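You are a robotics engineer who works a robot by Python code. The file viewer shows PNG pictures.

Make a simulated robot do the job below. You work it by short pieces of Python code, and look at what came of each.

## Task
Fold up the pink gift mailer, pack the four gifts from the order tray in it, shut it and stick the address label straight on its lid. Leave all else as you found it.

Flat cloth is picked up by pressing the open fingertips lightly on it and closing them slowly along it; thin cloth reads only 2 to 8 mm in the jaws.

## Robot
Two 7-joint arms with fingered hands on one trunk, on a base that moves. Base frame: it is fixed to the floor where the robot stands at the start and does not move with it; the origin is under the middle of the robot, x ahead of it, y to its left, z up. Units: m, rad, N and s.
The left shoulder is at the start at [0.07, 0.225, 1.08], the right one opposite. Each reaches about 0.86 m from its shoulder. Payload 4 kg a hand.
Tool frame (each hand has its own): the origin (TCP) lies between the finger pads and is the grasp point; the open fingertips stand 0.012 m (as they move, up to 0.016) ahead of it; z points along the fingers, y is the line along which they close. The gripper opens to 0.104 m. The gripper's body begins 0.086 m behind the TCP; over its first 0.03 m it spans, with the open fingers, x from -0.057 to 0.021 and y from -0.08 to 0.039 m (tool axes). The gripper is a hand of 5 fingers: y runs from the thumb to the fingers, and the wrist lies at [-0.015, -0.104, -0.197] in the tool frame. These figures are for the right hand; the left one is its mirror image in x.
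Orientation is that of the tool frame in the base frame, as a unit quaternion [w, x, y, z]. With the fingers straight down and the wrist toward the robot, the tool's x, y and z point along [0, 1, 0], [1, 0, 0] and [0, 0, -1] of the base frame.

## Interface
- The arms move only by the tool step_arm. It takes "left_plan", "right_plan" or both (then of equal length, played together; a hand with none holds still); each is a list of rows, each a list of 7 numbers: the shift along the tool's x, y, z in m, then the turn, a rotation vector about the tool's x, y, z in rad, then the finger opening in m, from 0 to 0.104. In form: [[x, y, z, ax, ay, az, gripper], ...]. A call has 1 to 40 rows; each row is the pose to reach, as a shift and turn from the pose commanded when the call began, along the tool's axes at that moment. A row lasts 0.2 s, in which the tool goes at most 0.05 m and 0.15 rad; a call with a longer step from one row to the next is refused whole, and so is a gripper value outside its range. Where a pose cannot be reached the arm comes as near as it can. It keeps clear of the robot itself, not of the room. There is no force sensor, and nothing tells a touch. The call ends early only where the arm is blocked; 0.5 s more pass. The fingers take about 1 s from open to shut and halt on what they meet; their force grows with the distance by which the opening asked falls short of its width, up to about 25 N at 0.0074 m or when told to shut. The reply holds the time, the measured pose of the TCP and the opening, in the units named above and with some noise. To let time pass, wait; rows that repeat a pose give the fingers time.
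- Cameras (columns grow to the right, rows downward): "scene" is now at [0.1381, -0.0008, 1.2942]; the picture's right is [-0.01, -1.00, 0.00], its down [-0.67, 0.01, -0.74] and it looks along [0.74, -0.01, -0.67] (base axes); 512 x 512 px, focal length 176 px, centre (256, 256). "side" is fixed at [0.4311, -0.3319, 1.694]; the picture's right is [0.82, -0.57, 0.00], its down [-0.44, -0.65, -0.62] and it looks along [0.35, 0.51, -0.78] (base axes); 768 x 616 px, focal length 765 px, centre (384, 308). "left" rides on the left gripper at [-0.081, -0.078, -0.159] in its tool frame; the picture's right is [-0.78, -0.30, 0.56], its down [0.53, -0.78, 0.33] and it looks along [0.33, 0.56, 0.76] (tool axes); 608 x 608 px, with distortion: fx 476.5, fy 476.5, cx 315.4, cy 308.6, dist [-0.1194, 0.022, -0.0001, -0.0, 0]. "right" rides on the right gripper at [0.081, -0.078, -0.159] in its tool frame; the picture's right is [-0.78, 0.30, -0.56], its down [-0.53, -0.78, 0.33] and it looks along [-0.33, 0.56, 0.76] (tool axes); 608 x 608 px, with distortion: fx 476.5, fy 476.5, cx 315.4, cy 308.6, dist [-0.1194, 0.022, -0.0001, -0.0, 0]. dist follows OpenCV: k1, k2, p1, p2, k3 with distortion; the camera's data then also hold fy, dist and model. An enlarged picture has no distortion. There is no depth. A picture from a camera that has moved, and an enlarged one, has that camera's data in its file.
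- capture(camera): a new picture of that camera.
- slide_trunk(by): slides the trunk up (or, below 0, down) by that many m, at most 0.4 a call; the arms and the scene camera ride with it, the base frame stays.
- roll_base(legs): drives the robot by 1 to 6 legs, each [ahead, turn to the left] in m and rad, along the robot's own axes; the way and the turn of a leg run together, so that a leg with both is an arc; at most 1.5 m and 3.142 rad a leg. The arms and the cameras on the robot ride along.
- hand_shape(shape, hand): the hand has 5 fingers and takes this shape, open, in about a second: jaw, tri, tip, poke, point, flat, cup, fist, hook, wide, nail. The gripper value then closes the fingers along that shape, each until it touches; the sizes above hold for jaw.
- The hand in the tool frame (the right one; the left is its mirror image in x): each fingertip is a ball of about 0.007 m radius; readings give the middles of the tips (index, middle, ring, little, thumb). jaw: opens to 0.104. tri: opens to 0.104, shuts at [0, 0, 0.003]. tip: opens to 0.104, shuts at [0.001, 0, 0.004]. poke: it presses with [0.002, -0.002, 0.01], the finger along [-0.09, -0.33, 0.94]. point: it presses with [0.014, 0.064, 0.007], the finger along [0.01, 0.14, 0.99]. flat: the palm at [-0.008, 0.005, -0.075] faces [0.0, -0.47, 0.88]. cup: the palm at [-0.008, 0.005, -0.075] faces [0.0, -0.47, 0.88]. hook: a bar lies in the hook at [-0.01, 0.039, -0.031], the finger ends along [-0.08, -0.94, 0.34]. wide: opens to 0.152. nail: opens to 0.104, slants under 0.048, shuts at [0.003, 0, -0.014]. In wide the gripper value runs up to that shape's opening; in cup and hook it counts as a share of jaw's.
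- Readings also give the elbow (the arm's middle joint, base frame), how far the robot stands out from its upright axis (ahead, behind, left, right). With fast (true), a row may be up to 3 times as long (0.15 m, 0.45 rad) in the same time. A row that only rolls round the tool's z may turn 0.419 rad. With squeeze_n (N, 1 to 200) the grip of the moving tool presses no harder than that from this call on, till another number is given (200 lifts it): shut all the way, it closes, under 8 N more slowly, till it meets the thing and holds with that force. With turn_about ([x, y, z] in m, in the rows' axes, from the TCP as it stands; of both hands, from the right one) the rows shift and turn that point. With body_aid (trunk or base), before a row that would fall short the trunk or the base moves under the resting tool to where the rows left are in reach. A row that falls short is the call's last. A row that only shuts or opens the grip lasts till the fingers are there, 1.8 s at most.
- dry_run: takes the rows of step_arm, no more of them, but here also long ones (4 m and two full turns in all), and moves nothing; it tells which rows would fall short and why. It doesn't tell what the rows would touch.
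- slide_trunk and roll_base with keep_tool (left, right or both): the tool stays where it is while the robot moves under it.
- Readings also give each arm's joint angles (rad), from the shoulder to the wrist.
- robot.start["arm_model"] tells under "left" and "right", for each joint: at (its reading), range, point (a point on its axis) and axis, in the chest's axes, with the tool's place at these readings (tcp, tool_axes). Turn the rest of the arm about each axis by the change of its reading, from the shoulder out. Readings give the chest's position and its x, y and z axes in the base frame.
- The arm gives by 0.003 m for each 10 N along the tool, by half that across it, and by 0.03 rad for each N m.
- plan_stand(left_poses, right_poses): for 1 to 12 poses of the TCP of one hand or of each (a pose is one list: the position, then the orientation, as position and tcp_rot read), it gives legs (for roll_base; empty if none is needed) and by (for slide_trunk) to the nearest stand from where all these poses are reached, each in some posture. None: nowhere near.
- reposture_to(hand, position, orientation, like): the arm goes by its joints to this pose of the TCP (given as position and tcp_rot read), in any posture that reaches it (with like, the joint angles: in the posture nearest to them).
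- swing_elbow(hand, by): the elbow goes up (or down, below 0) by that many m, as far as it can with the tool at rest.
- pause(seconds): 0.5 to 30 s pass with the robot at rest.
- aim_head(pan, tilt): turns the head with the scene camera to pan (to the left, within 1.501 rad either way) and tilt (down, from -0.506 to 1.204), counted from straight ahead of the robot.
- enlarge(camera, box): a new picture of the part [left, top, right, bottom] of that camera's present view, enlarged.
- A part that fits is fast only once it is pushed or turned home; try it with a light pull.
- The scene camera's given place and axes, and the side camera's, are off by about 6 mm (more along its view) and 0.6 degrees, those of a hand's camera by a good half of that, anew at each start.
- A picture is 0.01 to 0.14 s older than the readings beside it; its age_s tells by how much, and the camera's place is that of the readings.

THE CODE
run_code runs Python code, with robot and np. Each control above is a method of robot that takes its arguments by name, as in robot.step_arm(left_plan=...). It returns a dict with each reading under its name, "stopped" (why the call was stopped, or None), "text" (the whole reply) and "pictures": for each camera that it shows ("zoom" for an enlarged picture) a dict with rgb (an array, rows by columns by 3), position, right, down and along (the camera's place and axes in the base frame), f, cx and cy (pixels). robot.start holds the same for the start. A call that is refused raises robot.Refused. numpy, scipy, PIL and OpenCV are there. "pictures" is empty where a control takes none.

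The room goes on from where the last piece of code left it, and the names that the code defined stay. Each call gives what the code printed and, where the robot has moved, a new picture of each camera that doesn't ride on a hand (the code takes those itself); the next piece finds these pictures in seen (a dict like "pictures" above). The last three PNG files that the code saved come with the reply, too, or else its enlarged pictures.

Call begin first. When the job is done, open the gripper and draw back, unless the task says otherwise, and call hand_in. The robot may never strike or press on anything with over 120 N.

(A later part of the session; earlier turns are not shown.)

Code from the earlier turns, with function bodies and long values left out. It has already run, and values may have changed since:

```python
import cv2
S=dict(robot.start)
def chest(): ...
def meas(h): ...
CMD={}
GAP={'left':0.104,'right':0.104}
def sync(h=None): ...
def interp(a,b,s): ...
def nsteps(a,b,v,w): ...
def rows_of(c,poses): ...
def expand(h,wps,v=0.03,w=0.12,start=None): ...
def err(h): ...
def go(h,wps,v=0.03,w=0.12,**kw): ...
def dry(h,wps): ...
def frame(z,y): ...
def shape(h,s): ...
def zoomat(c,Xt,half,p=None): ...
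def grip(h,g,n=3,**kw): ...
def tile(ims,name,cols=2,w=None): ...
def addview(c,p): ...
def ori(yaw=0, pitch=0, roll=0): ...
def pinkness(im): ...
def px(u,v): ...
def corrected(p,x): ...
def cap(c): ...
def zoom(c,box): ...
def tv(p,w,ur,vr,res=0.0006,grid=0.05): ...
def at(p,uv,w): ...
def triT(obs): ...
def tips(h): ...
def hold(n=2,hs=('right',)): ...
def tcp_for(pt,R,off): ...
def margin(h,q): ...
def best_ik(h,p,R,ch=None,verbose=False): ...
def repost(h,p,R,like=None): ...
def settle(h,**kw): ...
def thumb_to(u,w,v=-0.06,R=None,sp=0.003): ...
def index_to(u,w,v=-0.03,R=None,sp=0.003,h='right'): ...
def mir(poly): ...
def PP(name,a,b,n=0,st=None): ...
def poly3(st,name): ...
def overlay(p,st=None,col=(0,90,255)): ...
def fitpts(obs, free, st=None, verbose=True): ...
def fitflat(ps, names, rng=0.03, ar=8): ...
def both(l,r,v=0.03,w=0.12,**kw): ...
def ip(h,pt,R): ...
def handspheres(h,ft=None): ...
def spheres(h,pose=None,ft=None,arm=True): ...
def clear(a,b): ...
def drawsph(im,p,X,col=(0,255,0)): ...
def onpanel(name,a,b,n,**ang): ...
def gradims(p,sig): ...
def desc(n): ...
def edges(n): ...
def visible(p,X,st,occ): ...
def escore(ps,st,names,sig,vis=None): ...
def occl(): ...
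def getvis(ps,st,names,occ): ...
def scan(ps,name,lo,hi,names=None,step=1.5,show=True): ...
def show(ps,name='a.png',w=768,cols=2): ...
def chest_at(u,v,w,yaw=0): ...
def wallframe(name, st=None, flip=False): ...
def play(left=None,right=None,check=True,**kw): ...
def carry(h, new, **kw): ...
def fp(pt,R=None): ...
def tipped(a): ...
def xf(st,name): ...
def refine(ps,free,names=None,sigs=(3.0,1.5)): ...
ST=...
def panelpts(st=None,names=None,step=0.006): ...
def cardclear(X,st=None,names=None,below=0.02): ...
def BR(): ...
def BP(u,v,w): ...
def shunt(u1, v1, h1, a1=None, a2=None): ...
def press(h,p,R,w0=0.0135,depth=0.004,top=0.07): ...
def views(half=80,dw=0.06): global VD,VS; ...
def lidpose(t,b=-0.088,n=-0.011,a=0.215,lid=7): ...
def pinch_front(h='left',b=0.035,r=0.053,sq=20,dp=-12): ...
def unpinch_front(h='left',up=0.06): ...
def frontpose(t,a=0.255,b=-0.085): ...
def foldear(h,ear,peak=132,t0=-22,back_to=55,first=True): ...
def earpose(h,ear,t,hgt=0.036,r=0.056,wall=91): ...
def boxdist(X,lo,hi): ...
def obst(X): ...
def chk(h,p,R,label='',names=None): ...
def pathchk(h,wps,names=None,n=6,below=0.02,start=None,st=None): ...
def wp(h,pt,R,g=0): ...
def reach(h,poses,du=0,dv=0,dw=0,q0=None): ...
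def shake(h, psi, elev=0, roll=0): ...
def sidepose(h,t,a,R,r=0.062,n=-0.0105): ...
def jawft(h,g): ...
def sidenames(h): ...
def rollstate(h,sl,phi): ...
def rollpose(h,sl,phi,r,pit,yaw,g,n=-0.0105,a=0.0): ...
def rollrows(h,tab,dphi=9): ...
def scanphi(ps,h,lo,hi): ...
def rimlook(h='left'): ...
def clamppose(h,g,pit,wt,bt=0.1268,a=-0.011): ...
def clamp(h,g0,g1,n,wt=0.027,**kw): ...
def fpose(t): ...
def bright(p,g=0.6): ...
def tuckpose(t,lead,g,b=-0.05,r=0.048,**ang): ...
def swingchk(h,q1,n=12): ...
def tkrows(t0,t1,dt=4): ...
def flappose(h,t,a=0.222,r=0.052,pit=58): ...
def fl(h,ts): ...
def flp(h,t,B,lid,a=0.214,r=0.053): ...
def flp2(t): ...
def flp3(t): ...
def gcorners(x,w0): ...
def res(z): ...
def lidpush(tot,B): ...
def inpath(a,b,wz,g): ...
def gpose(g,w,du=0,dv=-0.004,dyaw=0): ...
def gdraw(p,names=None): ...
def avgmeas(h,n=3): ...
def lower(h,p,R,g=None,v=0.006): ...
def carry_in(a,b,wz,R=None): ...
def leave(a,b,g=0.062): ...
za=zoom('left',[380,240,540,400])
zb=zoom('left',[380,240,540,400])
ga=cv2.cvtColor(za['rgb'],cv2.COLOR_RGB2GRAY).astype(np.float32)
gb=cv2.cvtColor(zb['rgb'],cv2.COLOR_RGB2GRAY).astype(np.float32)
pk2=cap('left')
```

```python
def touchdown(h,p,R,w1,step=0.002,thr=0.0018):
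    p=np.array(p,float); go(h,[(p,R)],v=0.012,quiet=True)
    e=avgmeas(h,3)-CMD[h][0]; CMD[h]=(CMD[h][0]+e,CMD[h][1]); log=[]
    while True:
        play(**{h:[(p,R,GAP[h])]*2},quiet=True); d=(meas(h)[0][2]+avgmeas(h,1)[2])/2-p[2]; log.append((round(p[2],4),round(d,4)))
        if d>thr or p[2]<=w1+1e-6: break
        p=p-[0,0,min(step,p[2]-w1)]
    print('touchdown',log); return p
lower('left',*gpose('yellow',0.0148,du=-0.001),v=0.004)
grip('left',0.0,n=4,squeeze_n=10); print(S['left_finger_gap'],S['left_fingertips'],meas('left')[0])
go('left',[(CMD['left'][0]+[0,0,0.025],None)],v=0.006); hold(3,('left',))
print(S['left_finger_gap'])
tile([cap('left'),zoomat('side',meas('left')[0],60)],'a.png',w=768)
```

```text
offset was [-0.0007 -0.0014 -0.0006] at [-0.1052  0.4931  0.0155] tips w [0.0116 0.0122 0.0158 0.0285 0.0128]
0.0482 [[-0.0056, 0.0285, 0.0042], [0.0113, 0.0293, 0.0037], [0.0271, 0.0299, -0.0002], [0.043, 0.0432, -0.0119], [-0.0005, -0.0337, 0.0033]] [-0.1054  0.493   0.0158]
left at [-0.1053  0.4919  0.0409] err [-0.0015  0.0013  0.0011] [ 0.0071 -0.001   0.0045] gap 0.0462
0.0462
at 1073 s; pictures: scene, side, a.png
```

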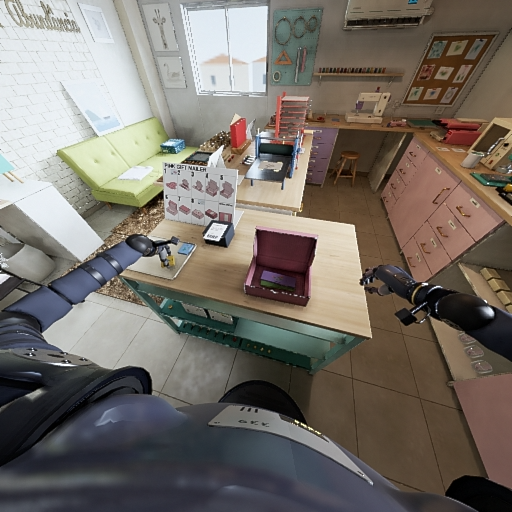

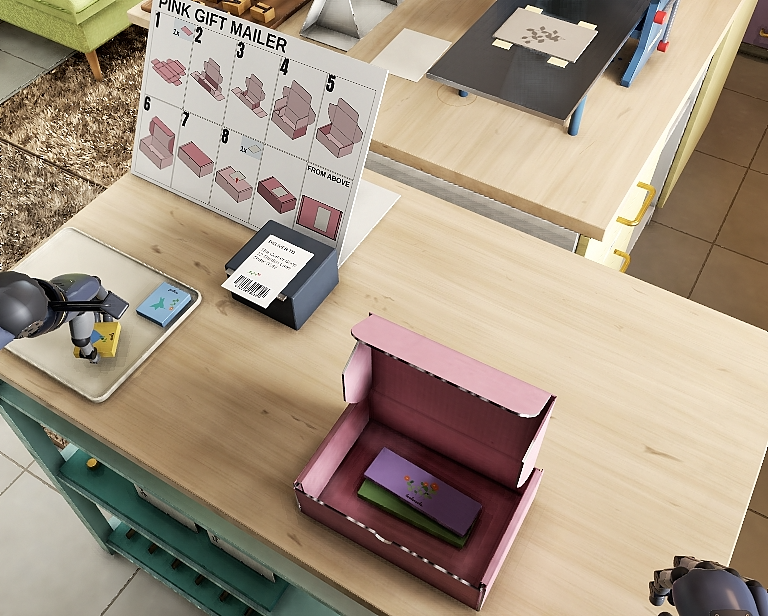

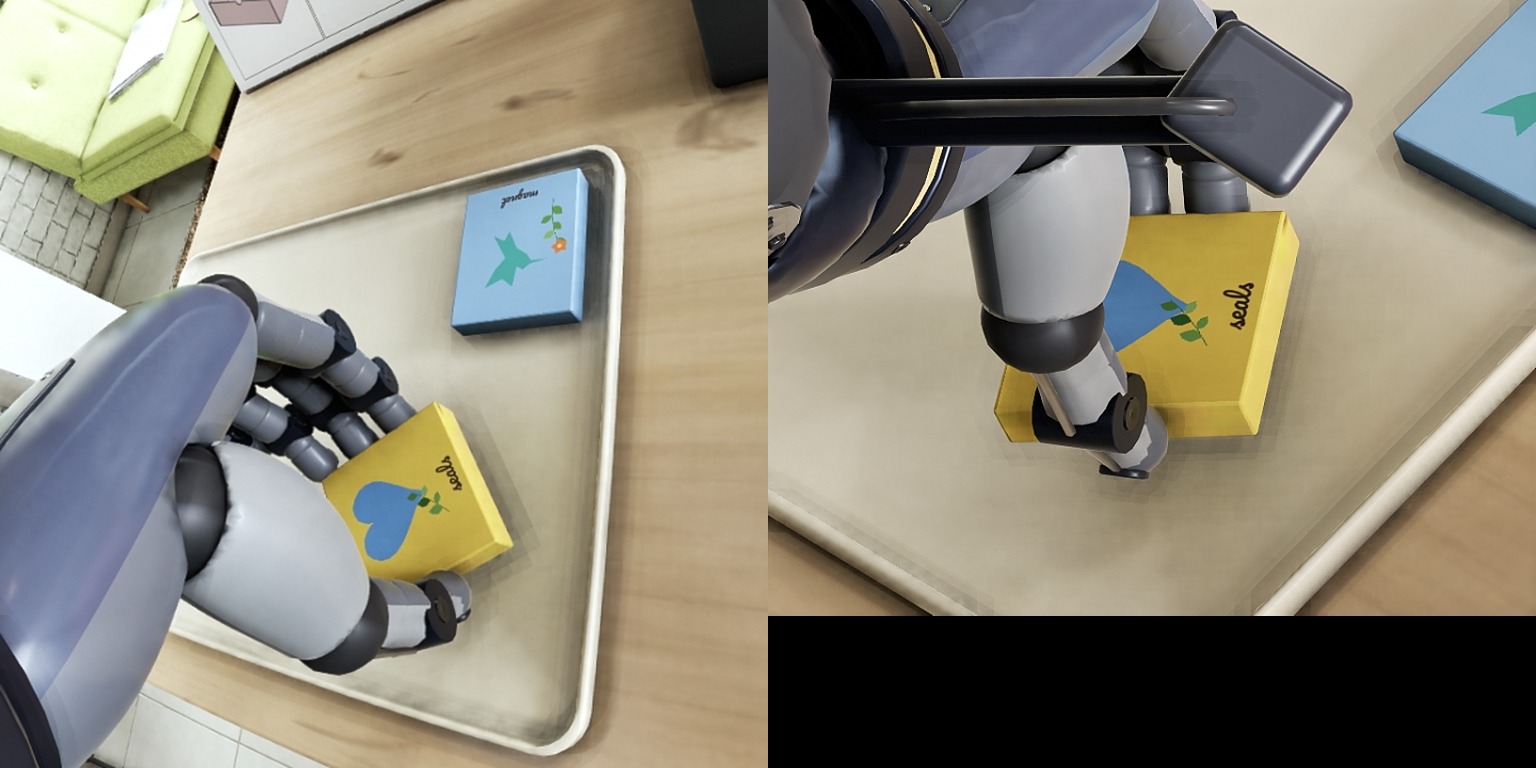

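```python
carry_in(0.003,-0.034,0)
touchdown('left',BP(0.003,-0.034,0.047),CMD['left'][1],0.034)
pk2=cap('left')
def leave(a,b,g=0.062):
    grip('left',g,n=4); R=CMD['left'][1]
    go('left',[(BP(a,b,0.065),R),(BP(a,b,0.088),R),(BP(-0.03,b,0.114),R),(BP(-0.075,b+0.04,0.125),R),([-0.14,0.30,0.13],R)],v=0.022,quiet=True)
leave(0.003,-0.034,g=0.064)
views(60,0.06); refine([VS,VD],['u','v','yaw','F','B','lid'])
go('left',[([-0.08,0.45,0.12],ori(0,0),0.08),(*gpose('blue',0.10,du=-0.012),0.08),(*gpose('blue',0.04,du=-0.012),0.08)],v=0.025,quiet=True); settle('left')
zl=zoomat('left',np.array([0.03,0.46,0.012]),80); zs=zoomat('side',np.array([0.03,0.46,0.012]),35); zc=zoomat('scene',np.array([0.03,0.46,0.012]),12)
tile([pk2,VD,gdraw(cap('left'),['blue']),zl,zs,zc],'a.png',w=600,cols=3)
print(obst(spheres('left')),tips('left'))
```

```text
gap 0.0463 [ 0.0016  0.0001 -0.0018]
touchdown [(np.float64(0.047), np.float64(-0.001)), (np.float64(0.045), np.float64(-0.0011)), (np.float64(0.043), np.float64(0.0)), (np.float64(0.041), np.float64(-0.0012)), (np.float64(0.039), np.float64(0.0004)), (np.float64(0.037), np.float64(0.0011)), (np.float64(0.035), np.float64(0.0006)), (np.float64(0.034), np.float64(0.0016))]
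{'u': -0.081, 'v': 0.0073, 'yaw': 0.9, 'F': 86.7, 'B': 89.9, 'lid': -0.5}
left at [-0.0122  0.4722  0.0396] err [-0.      0.0002 -0.0004] [-0.0011  0.0017 -0.0005] gap 0.0799
{'disp': 0.056, 'tray': 0.003, 'board': 0.132, 'table': 0.028} [[ 0.0349  0.4665  0.0351]
 [ 0.0341  0.4847  0.0349]
 [ 0.0344  0.5007  0.04  ]
 [ 0.0332  0.5155  0.0532]
 [-0.0601  0.4706  0.0371]]
at 1102 s; pictures: scene, side, a.png
```

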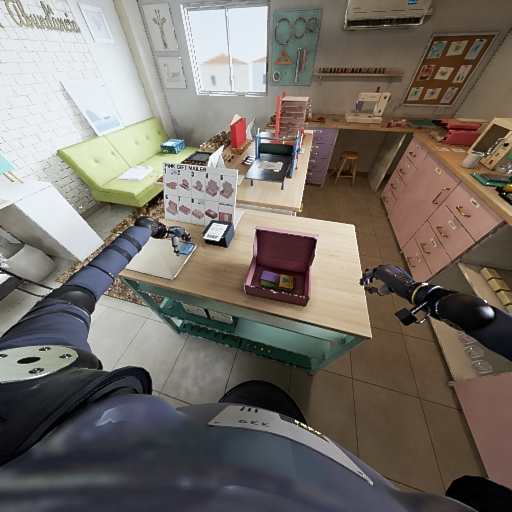

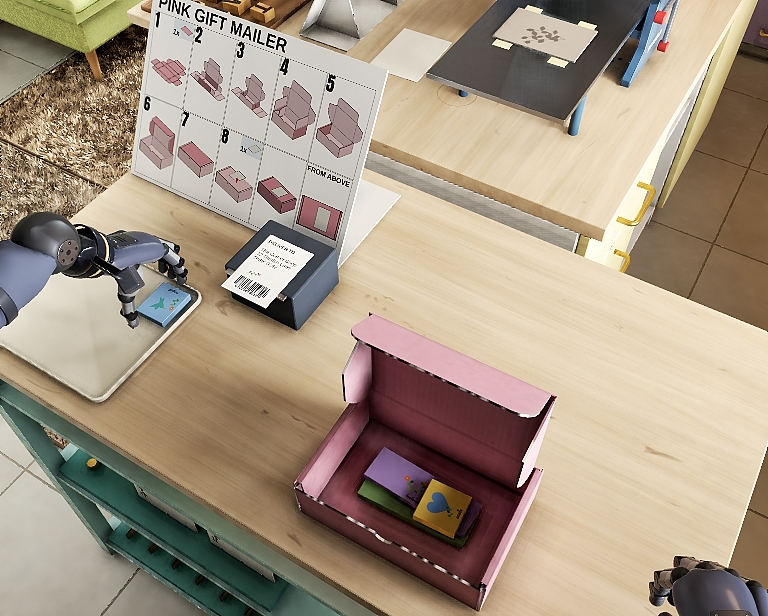

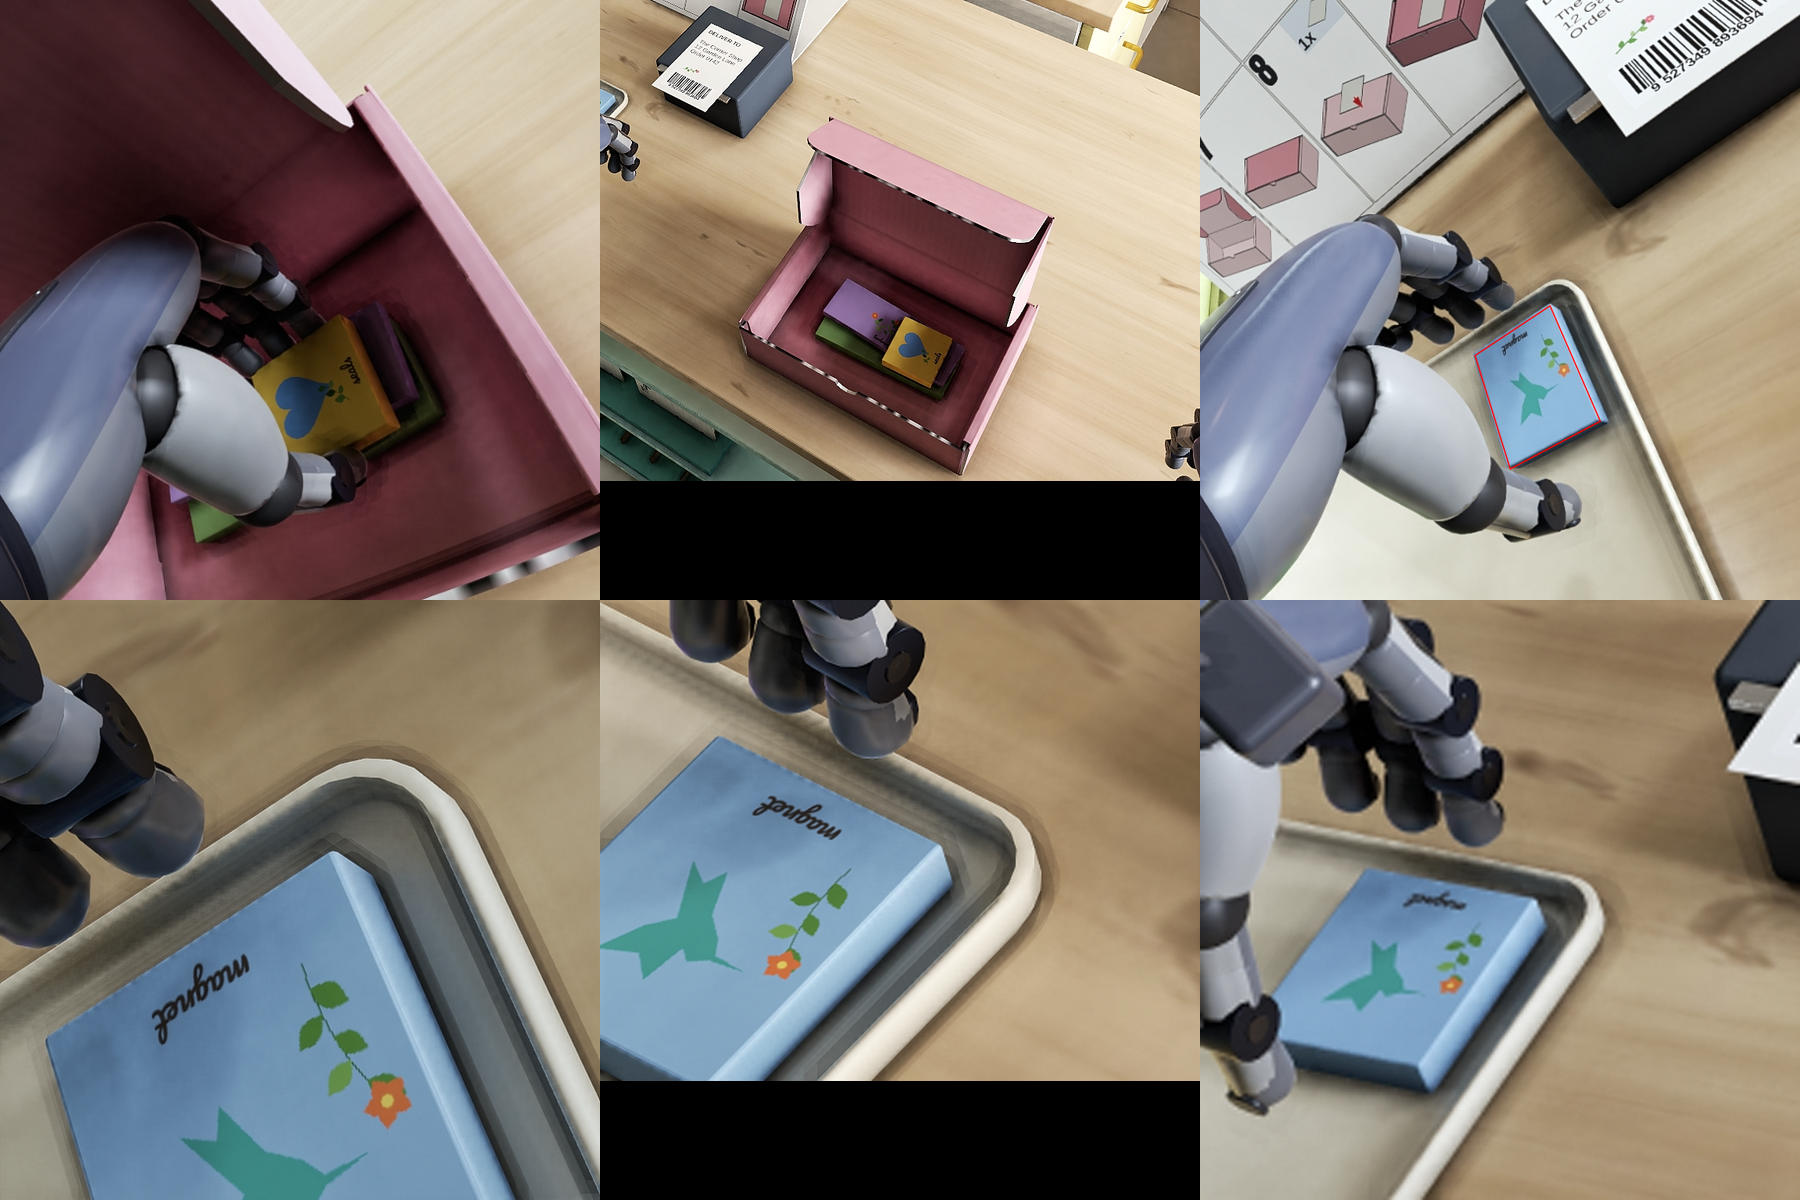

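```python
kl=608/600; ks=768/600
for w in (0.006,0.009,0.012,0.015):
    print(w,'far rim u',at(zl,np.array((200,258))*kl,w)[0].round(4),at(zs,np.array((330,183))*ks,w)[0].round(4),'| right rim v',at(zl,np.array((497,330))*kl,w)[1].round(4),at(zs,np.array((352,362))*ks,w)[1].round(4),
      '| blue FR',at(zl,np.array((332,252))*kl,w)[:2].round(4),at(zs,np.array((340,243))*ks,w)[:2].round(4))
print(triT([(zl,np.array((332,252))*kl),(zs,np.array((340,243))*ks)]),triT([(zl,np.array((46,436))*kl),(zs,np.array((120,137))*ks)]),triT([(zl,np.array((378,283))*kl),(zs,np.array((352,288))*ks)]))
```

```text
0.006 far rim u 0.0487 0.0461 | right rim v 0.4392 0.4396 | blue FR [0.0374 0.4552] [0.0364 0.4583]
0.009 far rim u 0.0466 0.0444 | right rim v 0.4384 0.4375 | blue FR [0.0354 0.4542] [0.0348 0.4562]
0.012 far rim u 0.0445 0.0427 | right rim v 0.4377 0.4354 | blue FR [0.0335 0.4532] [0.0331 0.4541]
0.015 far rim u 0.0423 0.0411 | right rim v 0.4369 0.4334 | blue FR [0.0315 0.4521] [0.0315 0.452 ]
(array([0.0317, 0.4522, 0.0146]), [0.0, 0.0]) (array([0.0312, 0.5006, 0.0151]), [0.0005, 0.0005]) (array([0.031 , 0.4519, 0.0034]), [0.0, 0.0])
at 1102 s; pictures: none, as the robot has not moved
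```

```python
Rb=ori(0.5,0); vb=0.4725
lower('left',np.array([-0.0068,vb,0.0215]),Rb,v=0.004); print(tips('left')[:2])
go('left',[([-0.0118,vb,0.0208],Rb),([-0.0168,vb,0.0175],Rb),([-0.0228,vb,0.0152],Rb)],v=0.002); hold(1,('left',))
print(tips('left')[:2])
tile([cap('left'),zoomat('side',np.array([0.0,0.47,0.012]),50)],'a.png',w=768)
```

```text
offset was [ 0.0002  0.0003 -0.0008] at [-0.006   0.474   0.0216] tips w [0.0168 0.0173 0.0221 0.0353 0.019 ]
[[0.0414 0.4683 0.0168]
 [0.0412 0.4853 0.0173]]
left at [-0.0222  0.4736  0.0159] err [0.0006 0.0011 0.0007] [ 0.0005 -0.0044  0.0056] gap 0.0792
[[0.0244 0.4683 0.0127]
 [0.0264 0.4846 0.0126]]
at 1107 s; pictures: scene, side, a.png
```

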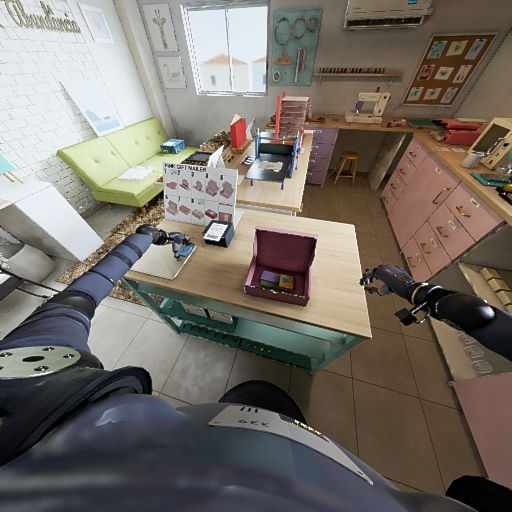

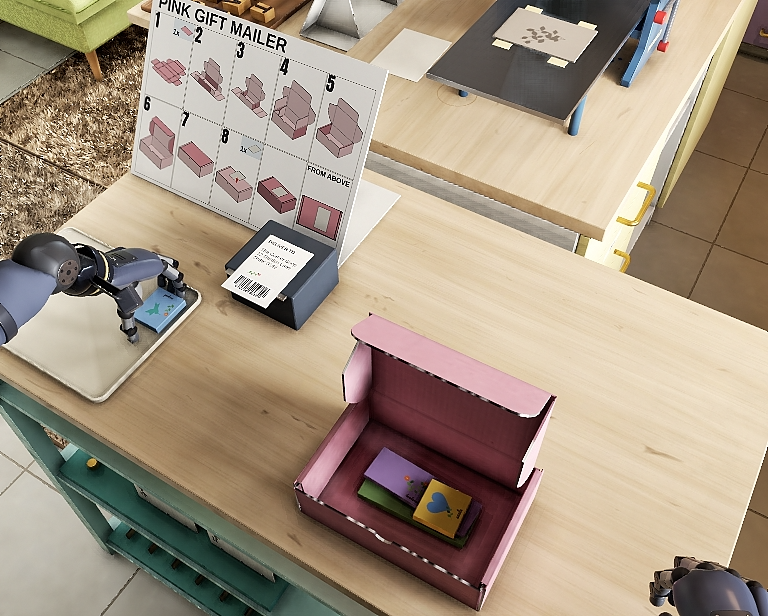

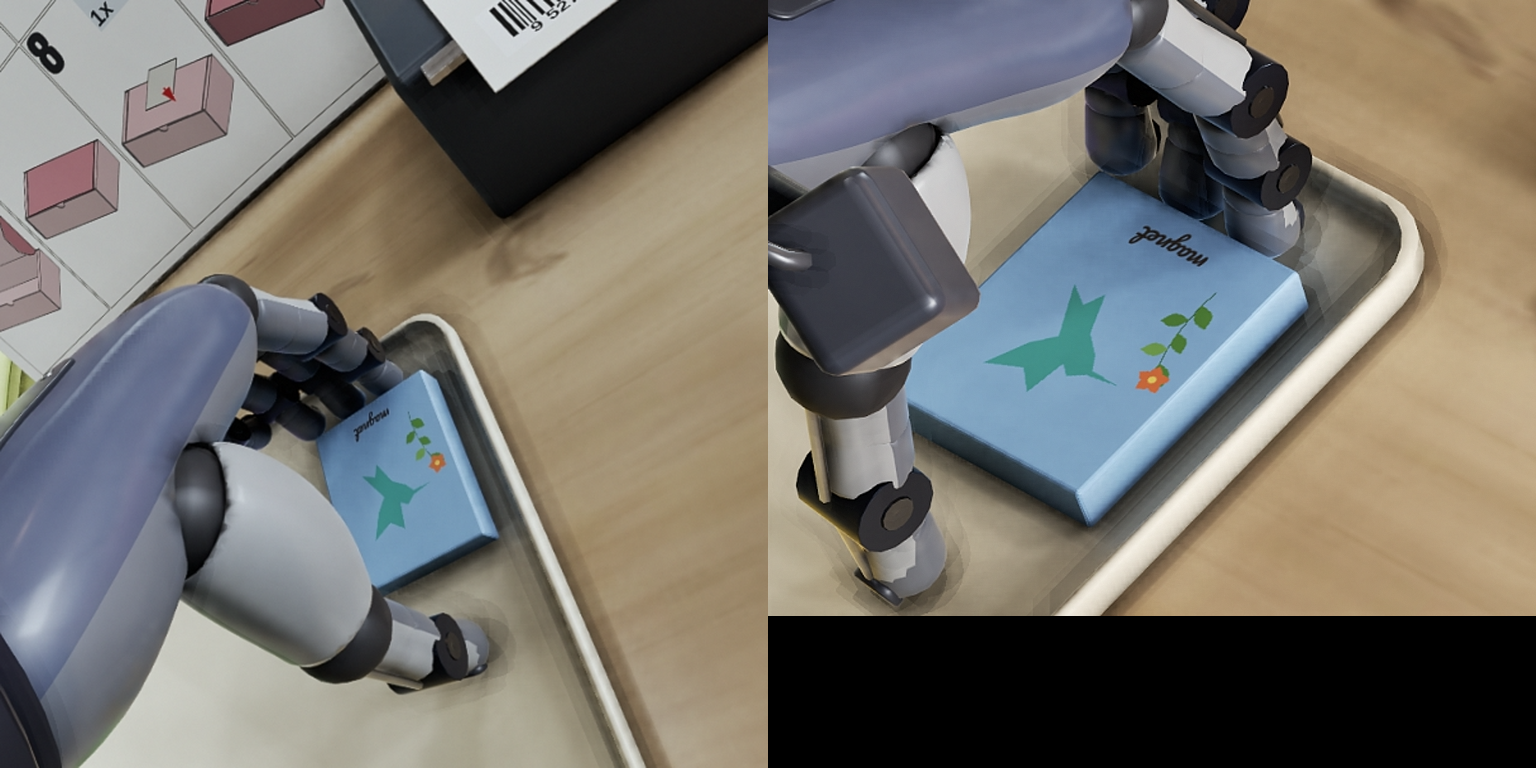

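```python
grip('left',0.0,n=4,squeeze_n=10); print(S['left_finger_gap'],S['left_fingertips'],meas('left')[0])
go('left',[(CMD['left'][0]+[0,0.002,0.025],None)],v=0.006); hold(3,('left',))
print(S['left_finger_gap'])
tile([cap('left'),zoomat('side',meas('left')[0],60)],'a.png',w=768)
Sb=S['left_fingertips']; S['left_fingertips']=jawft('left',0.074).tolist()
pathchk('left',inpath(0.001,0.026,0.036,0.074),start=(np.array([-0.14,0.3,0.128]),ori(0,0)),below=0.03)
S['left_fingertips']=Sb
```

```text
0.0582 [[-0.0059, 0.0342, 0.0034], [0.0112, 0.0347, 0.0042], [0.0284, 0.0373, 0.0014], [0.0431, 0.0424, -0.0134], [-0.0003, -0.0392, 0.0029]] [-0.023   0.4729  0.0165]
left at [-0.0215  0.4734  0.0389] err [ 0.0013 -0.0011 -0.0013] [-0.0011  0.0017  0.0056] gap 0.0577
0.0577
left seg 0 {'rL': (0.028, np.float64(0.83), 26), 'iL': (0.03, np.float64(0.83), 26)}
left seg 1 {'fL': (0.022, np.float64(0.67), 55), 'F': (0.023, np.float64(1.0), 75)}
left seg 2 {'F': (0.019, np.float64(0.33), 75), 'fL': (0.018, np.float64(0.83), 59), 'lid': (0.016, np.float64(1.0), 23), 'B': (0.022, np.float64(1.0), 25)}
left seg 3 {'F': (0.02, np.float64(1.0), 72), 'B': (0.016, np.float64(0.33), 23), 'lid': (0.016, np.float64(0.17), 23), 'fL': (0.018, np.float64(0.17), 59), 'floor': (0.022, np.float64(1.0), 10), 'table': (0.025, np.float64(1.0))}
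at 1111 s; pictures: scene, side, a.png
```

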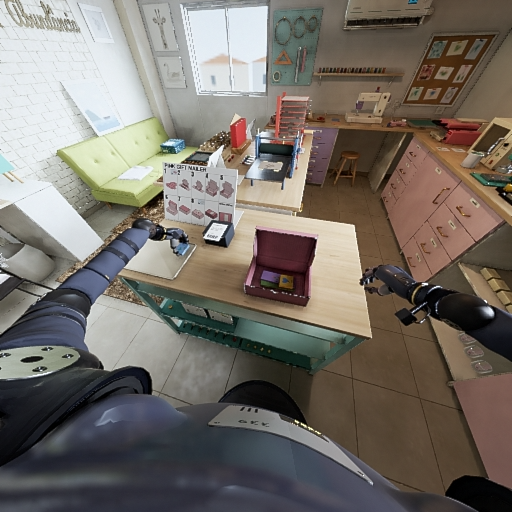

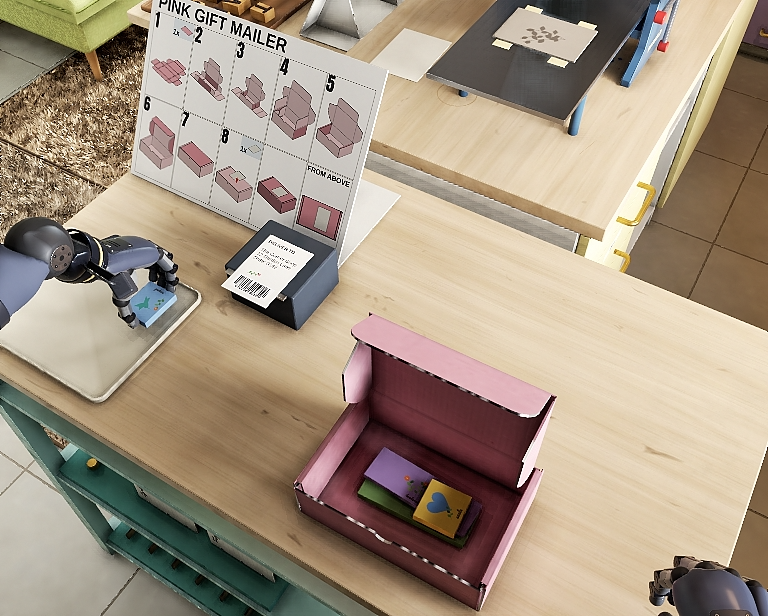

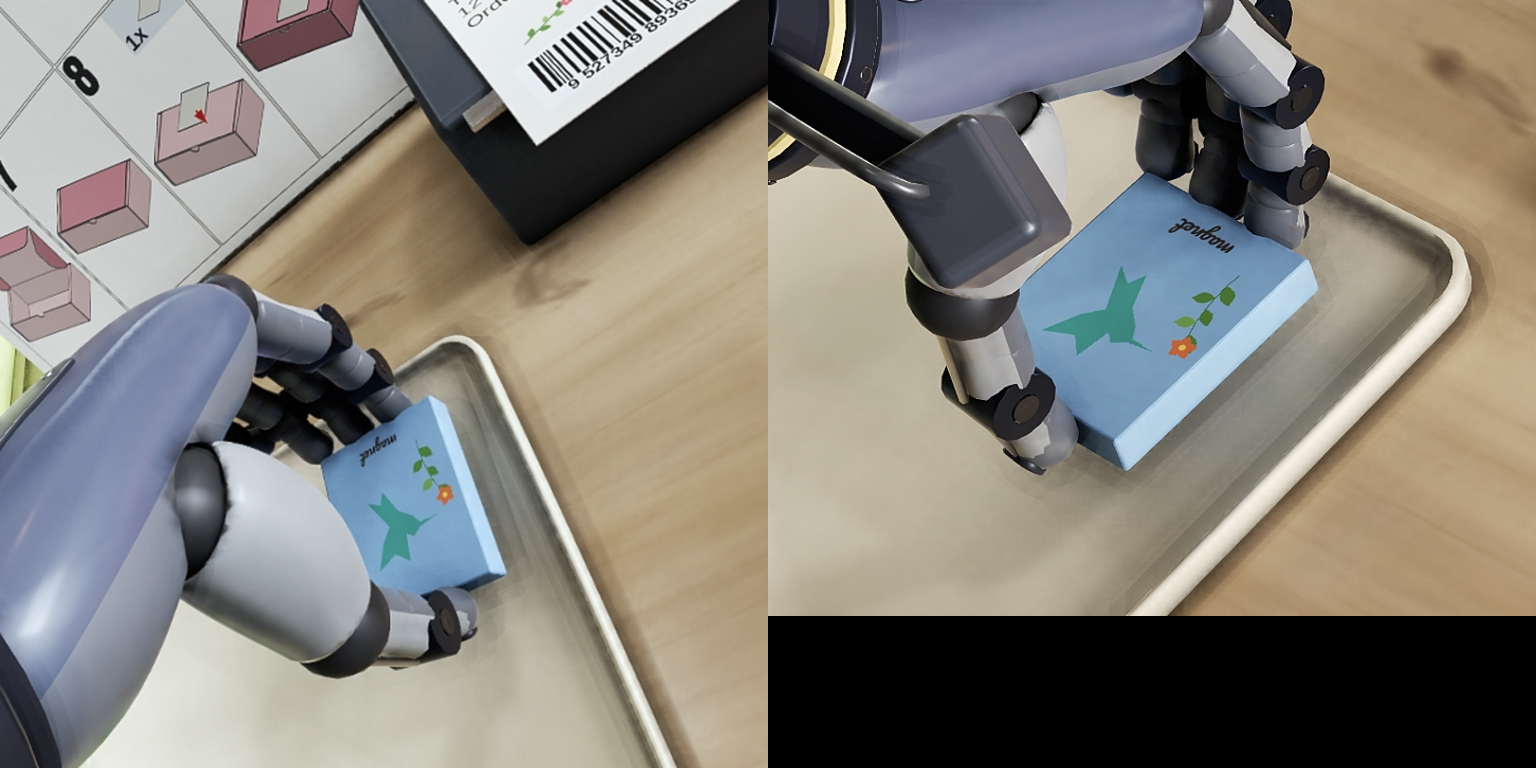

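```python
import inspect
print(meas('left'), GAP, ST)
```

```text
(array([-0.0211,  0.4733,  0.0384]), array([[-0.0116,  0.9999, -0.0034],
       [ 0.9999,  0.0116, -0.0022],
       [-0.0021, -0.0034, -1.    ]])) {'left': 0.0, 'right': 0.004} {'F': 86.69366014724255, 'B': 89.94778750053494, 'lid': -0.47854125677773945, 'tuck': 59.537475569315134, 'eFL': 90, 'eBL': 90, 'SL': 89.41076250314526, 'rL': 90, 'iL': 90, 'fL': 94.496285710276, 'eFR': 90, 'eBR': 90, 'SR': 90.39203258715777, 'rR': 90, 'iR': 90, 'fR': 90.910923945386, 'u': -0.08097499989337432, 'v': 0.007274665472279838, 'yaw': 0.925679240862524, 'pitch': 0, 'roll': 0, 'w': 0}
at 1111 s; pictures: none, as the robot has not moved
```

```python
carry_in(0.002,0.026,0)
views(); L=cap('left')
tile([VS,VD,L],'a.png',w=640,cols=2)
```

```text
gap 0.0562 [ 0.0025  0.0006 -0.0002]
at 1119 s; pictures: scene, side, a.png
```

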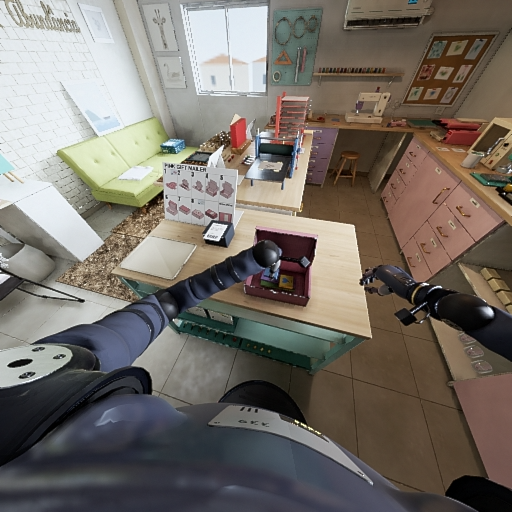

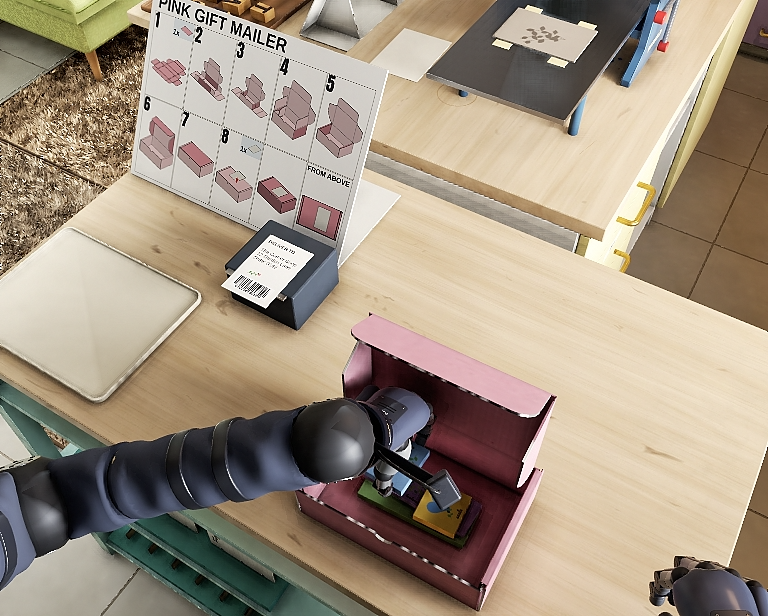

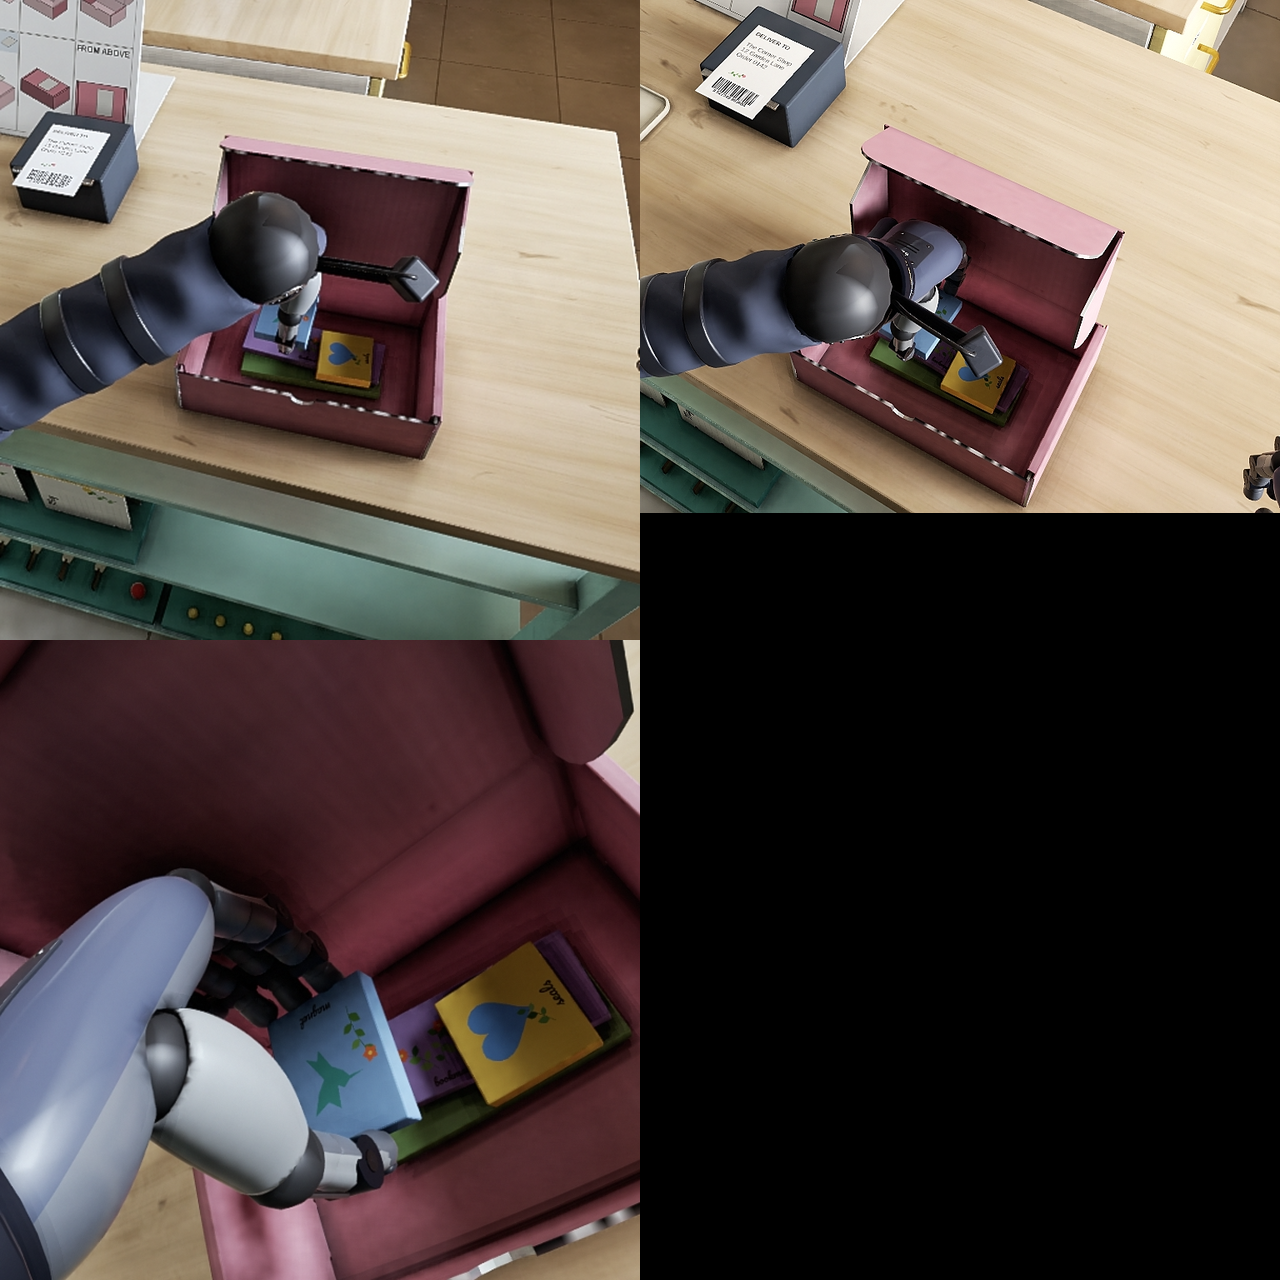

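```python
touchdown('left',BP(0.002,0.026,0.046),CMD['left'][1],0.034)
views(); L=cap('left')
tile([VS,VD,L],'a.png',w=640,cols=2)
```

```text
touchdown [(np.float64(0.046), np.float64(-0.0003)), (np.float64(0.044), np.float64(-0.0012)), (np.float64(0.042), np.float64(-0.001)), (np.float64(0.04), np.float64(-0.001)), (np.float64(0.038), np.float64(0.0005)), (np.float64(0.036), np.float64(-0.0004)), (np.float64(0.034), np.float64(0.0011))]
at 1127 s; pictures: scene, side, a.png
```

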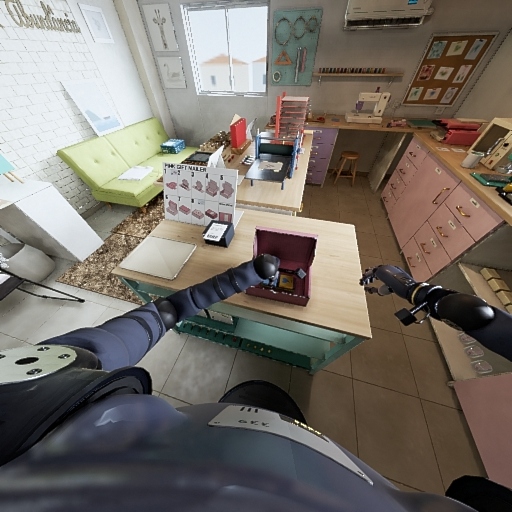

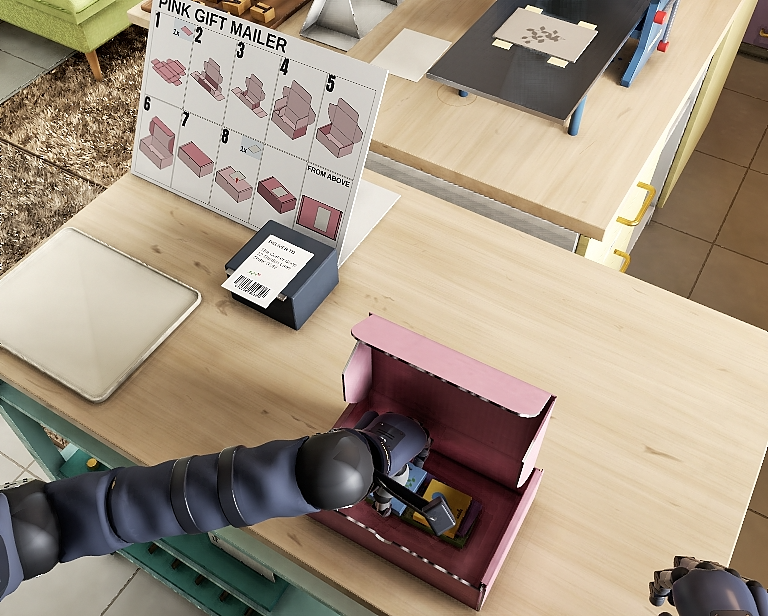

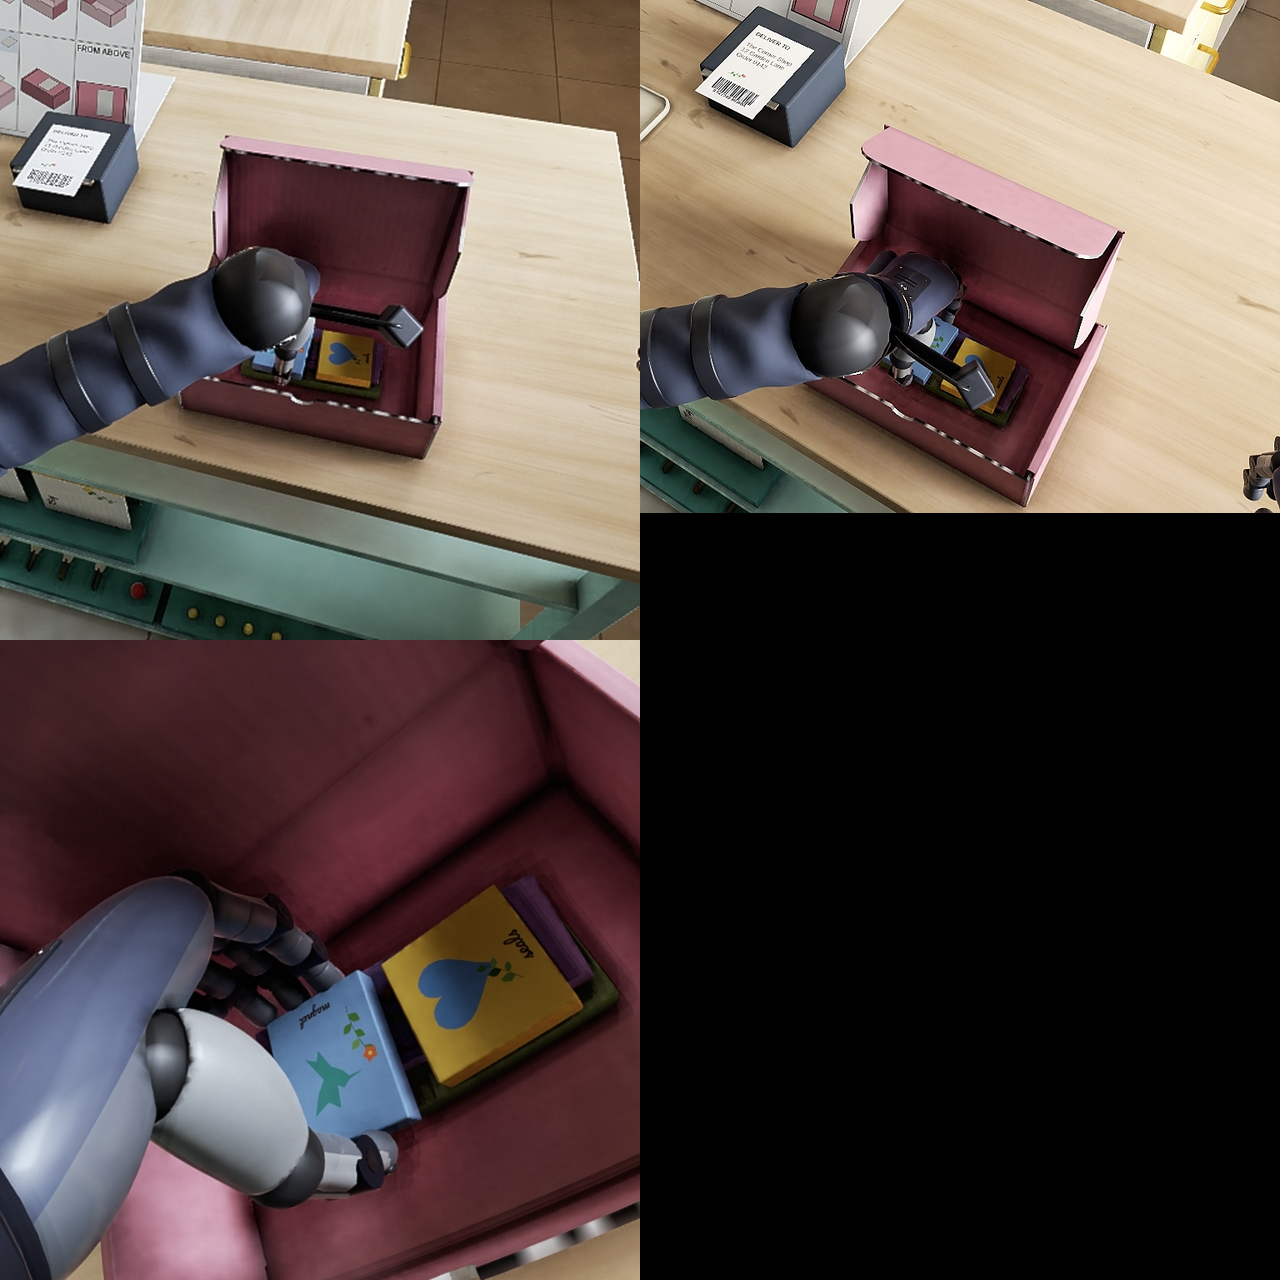

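```python
leave(0.002,0.026,g=0.074)
views(); L=cap('left')
tile([VS,VD,L],'a.png',w=640,cols=2)
```

```text
at 1133 s; pictures: scene, side, a.png
```

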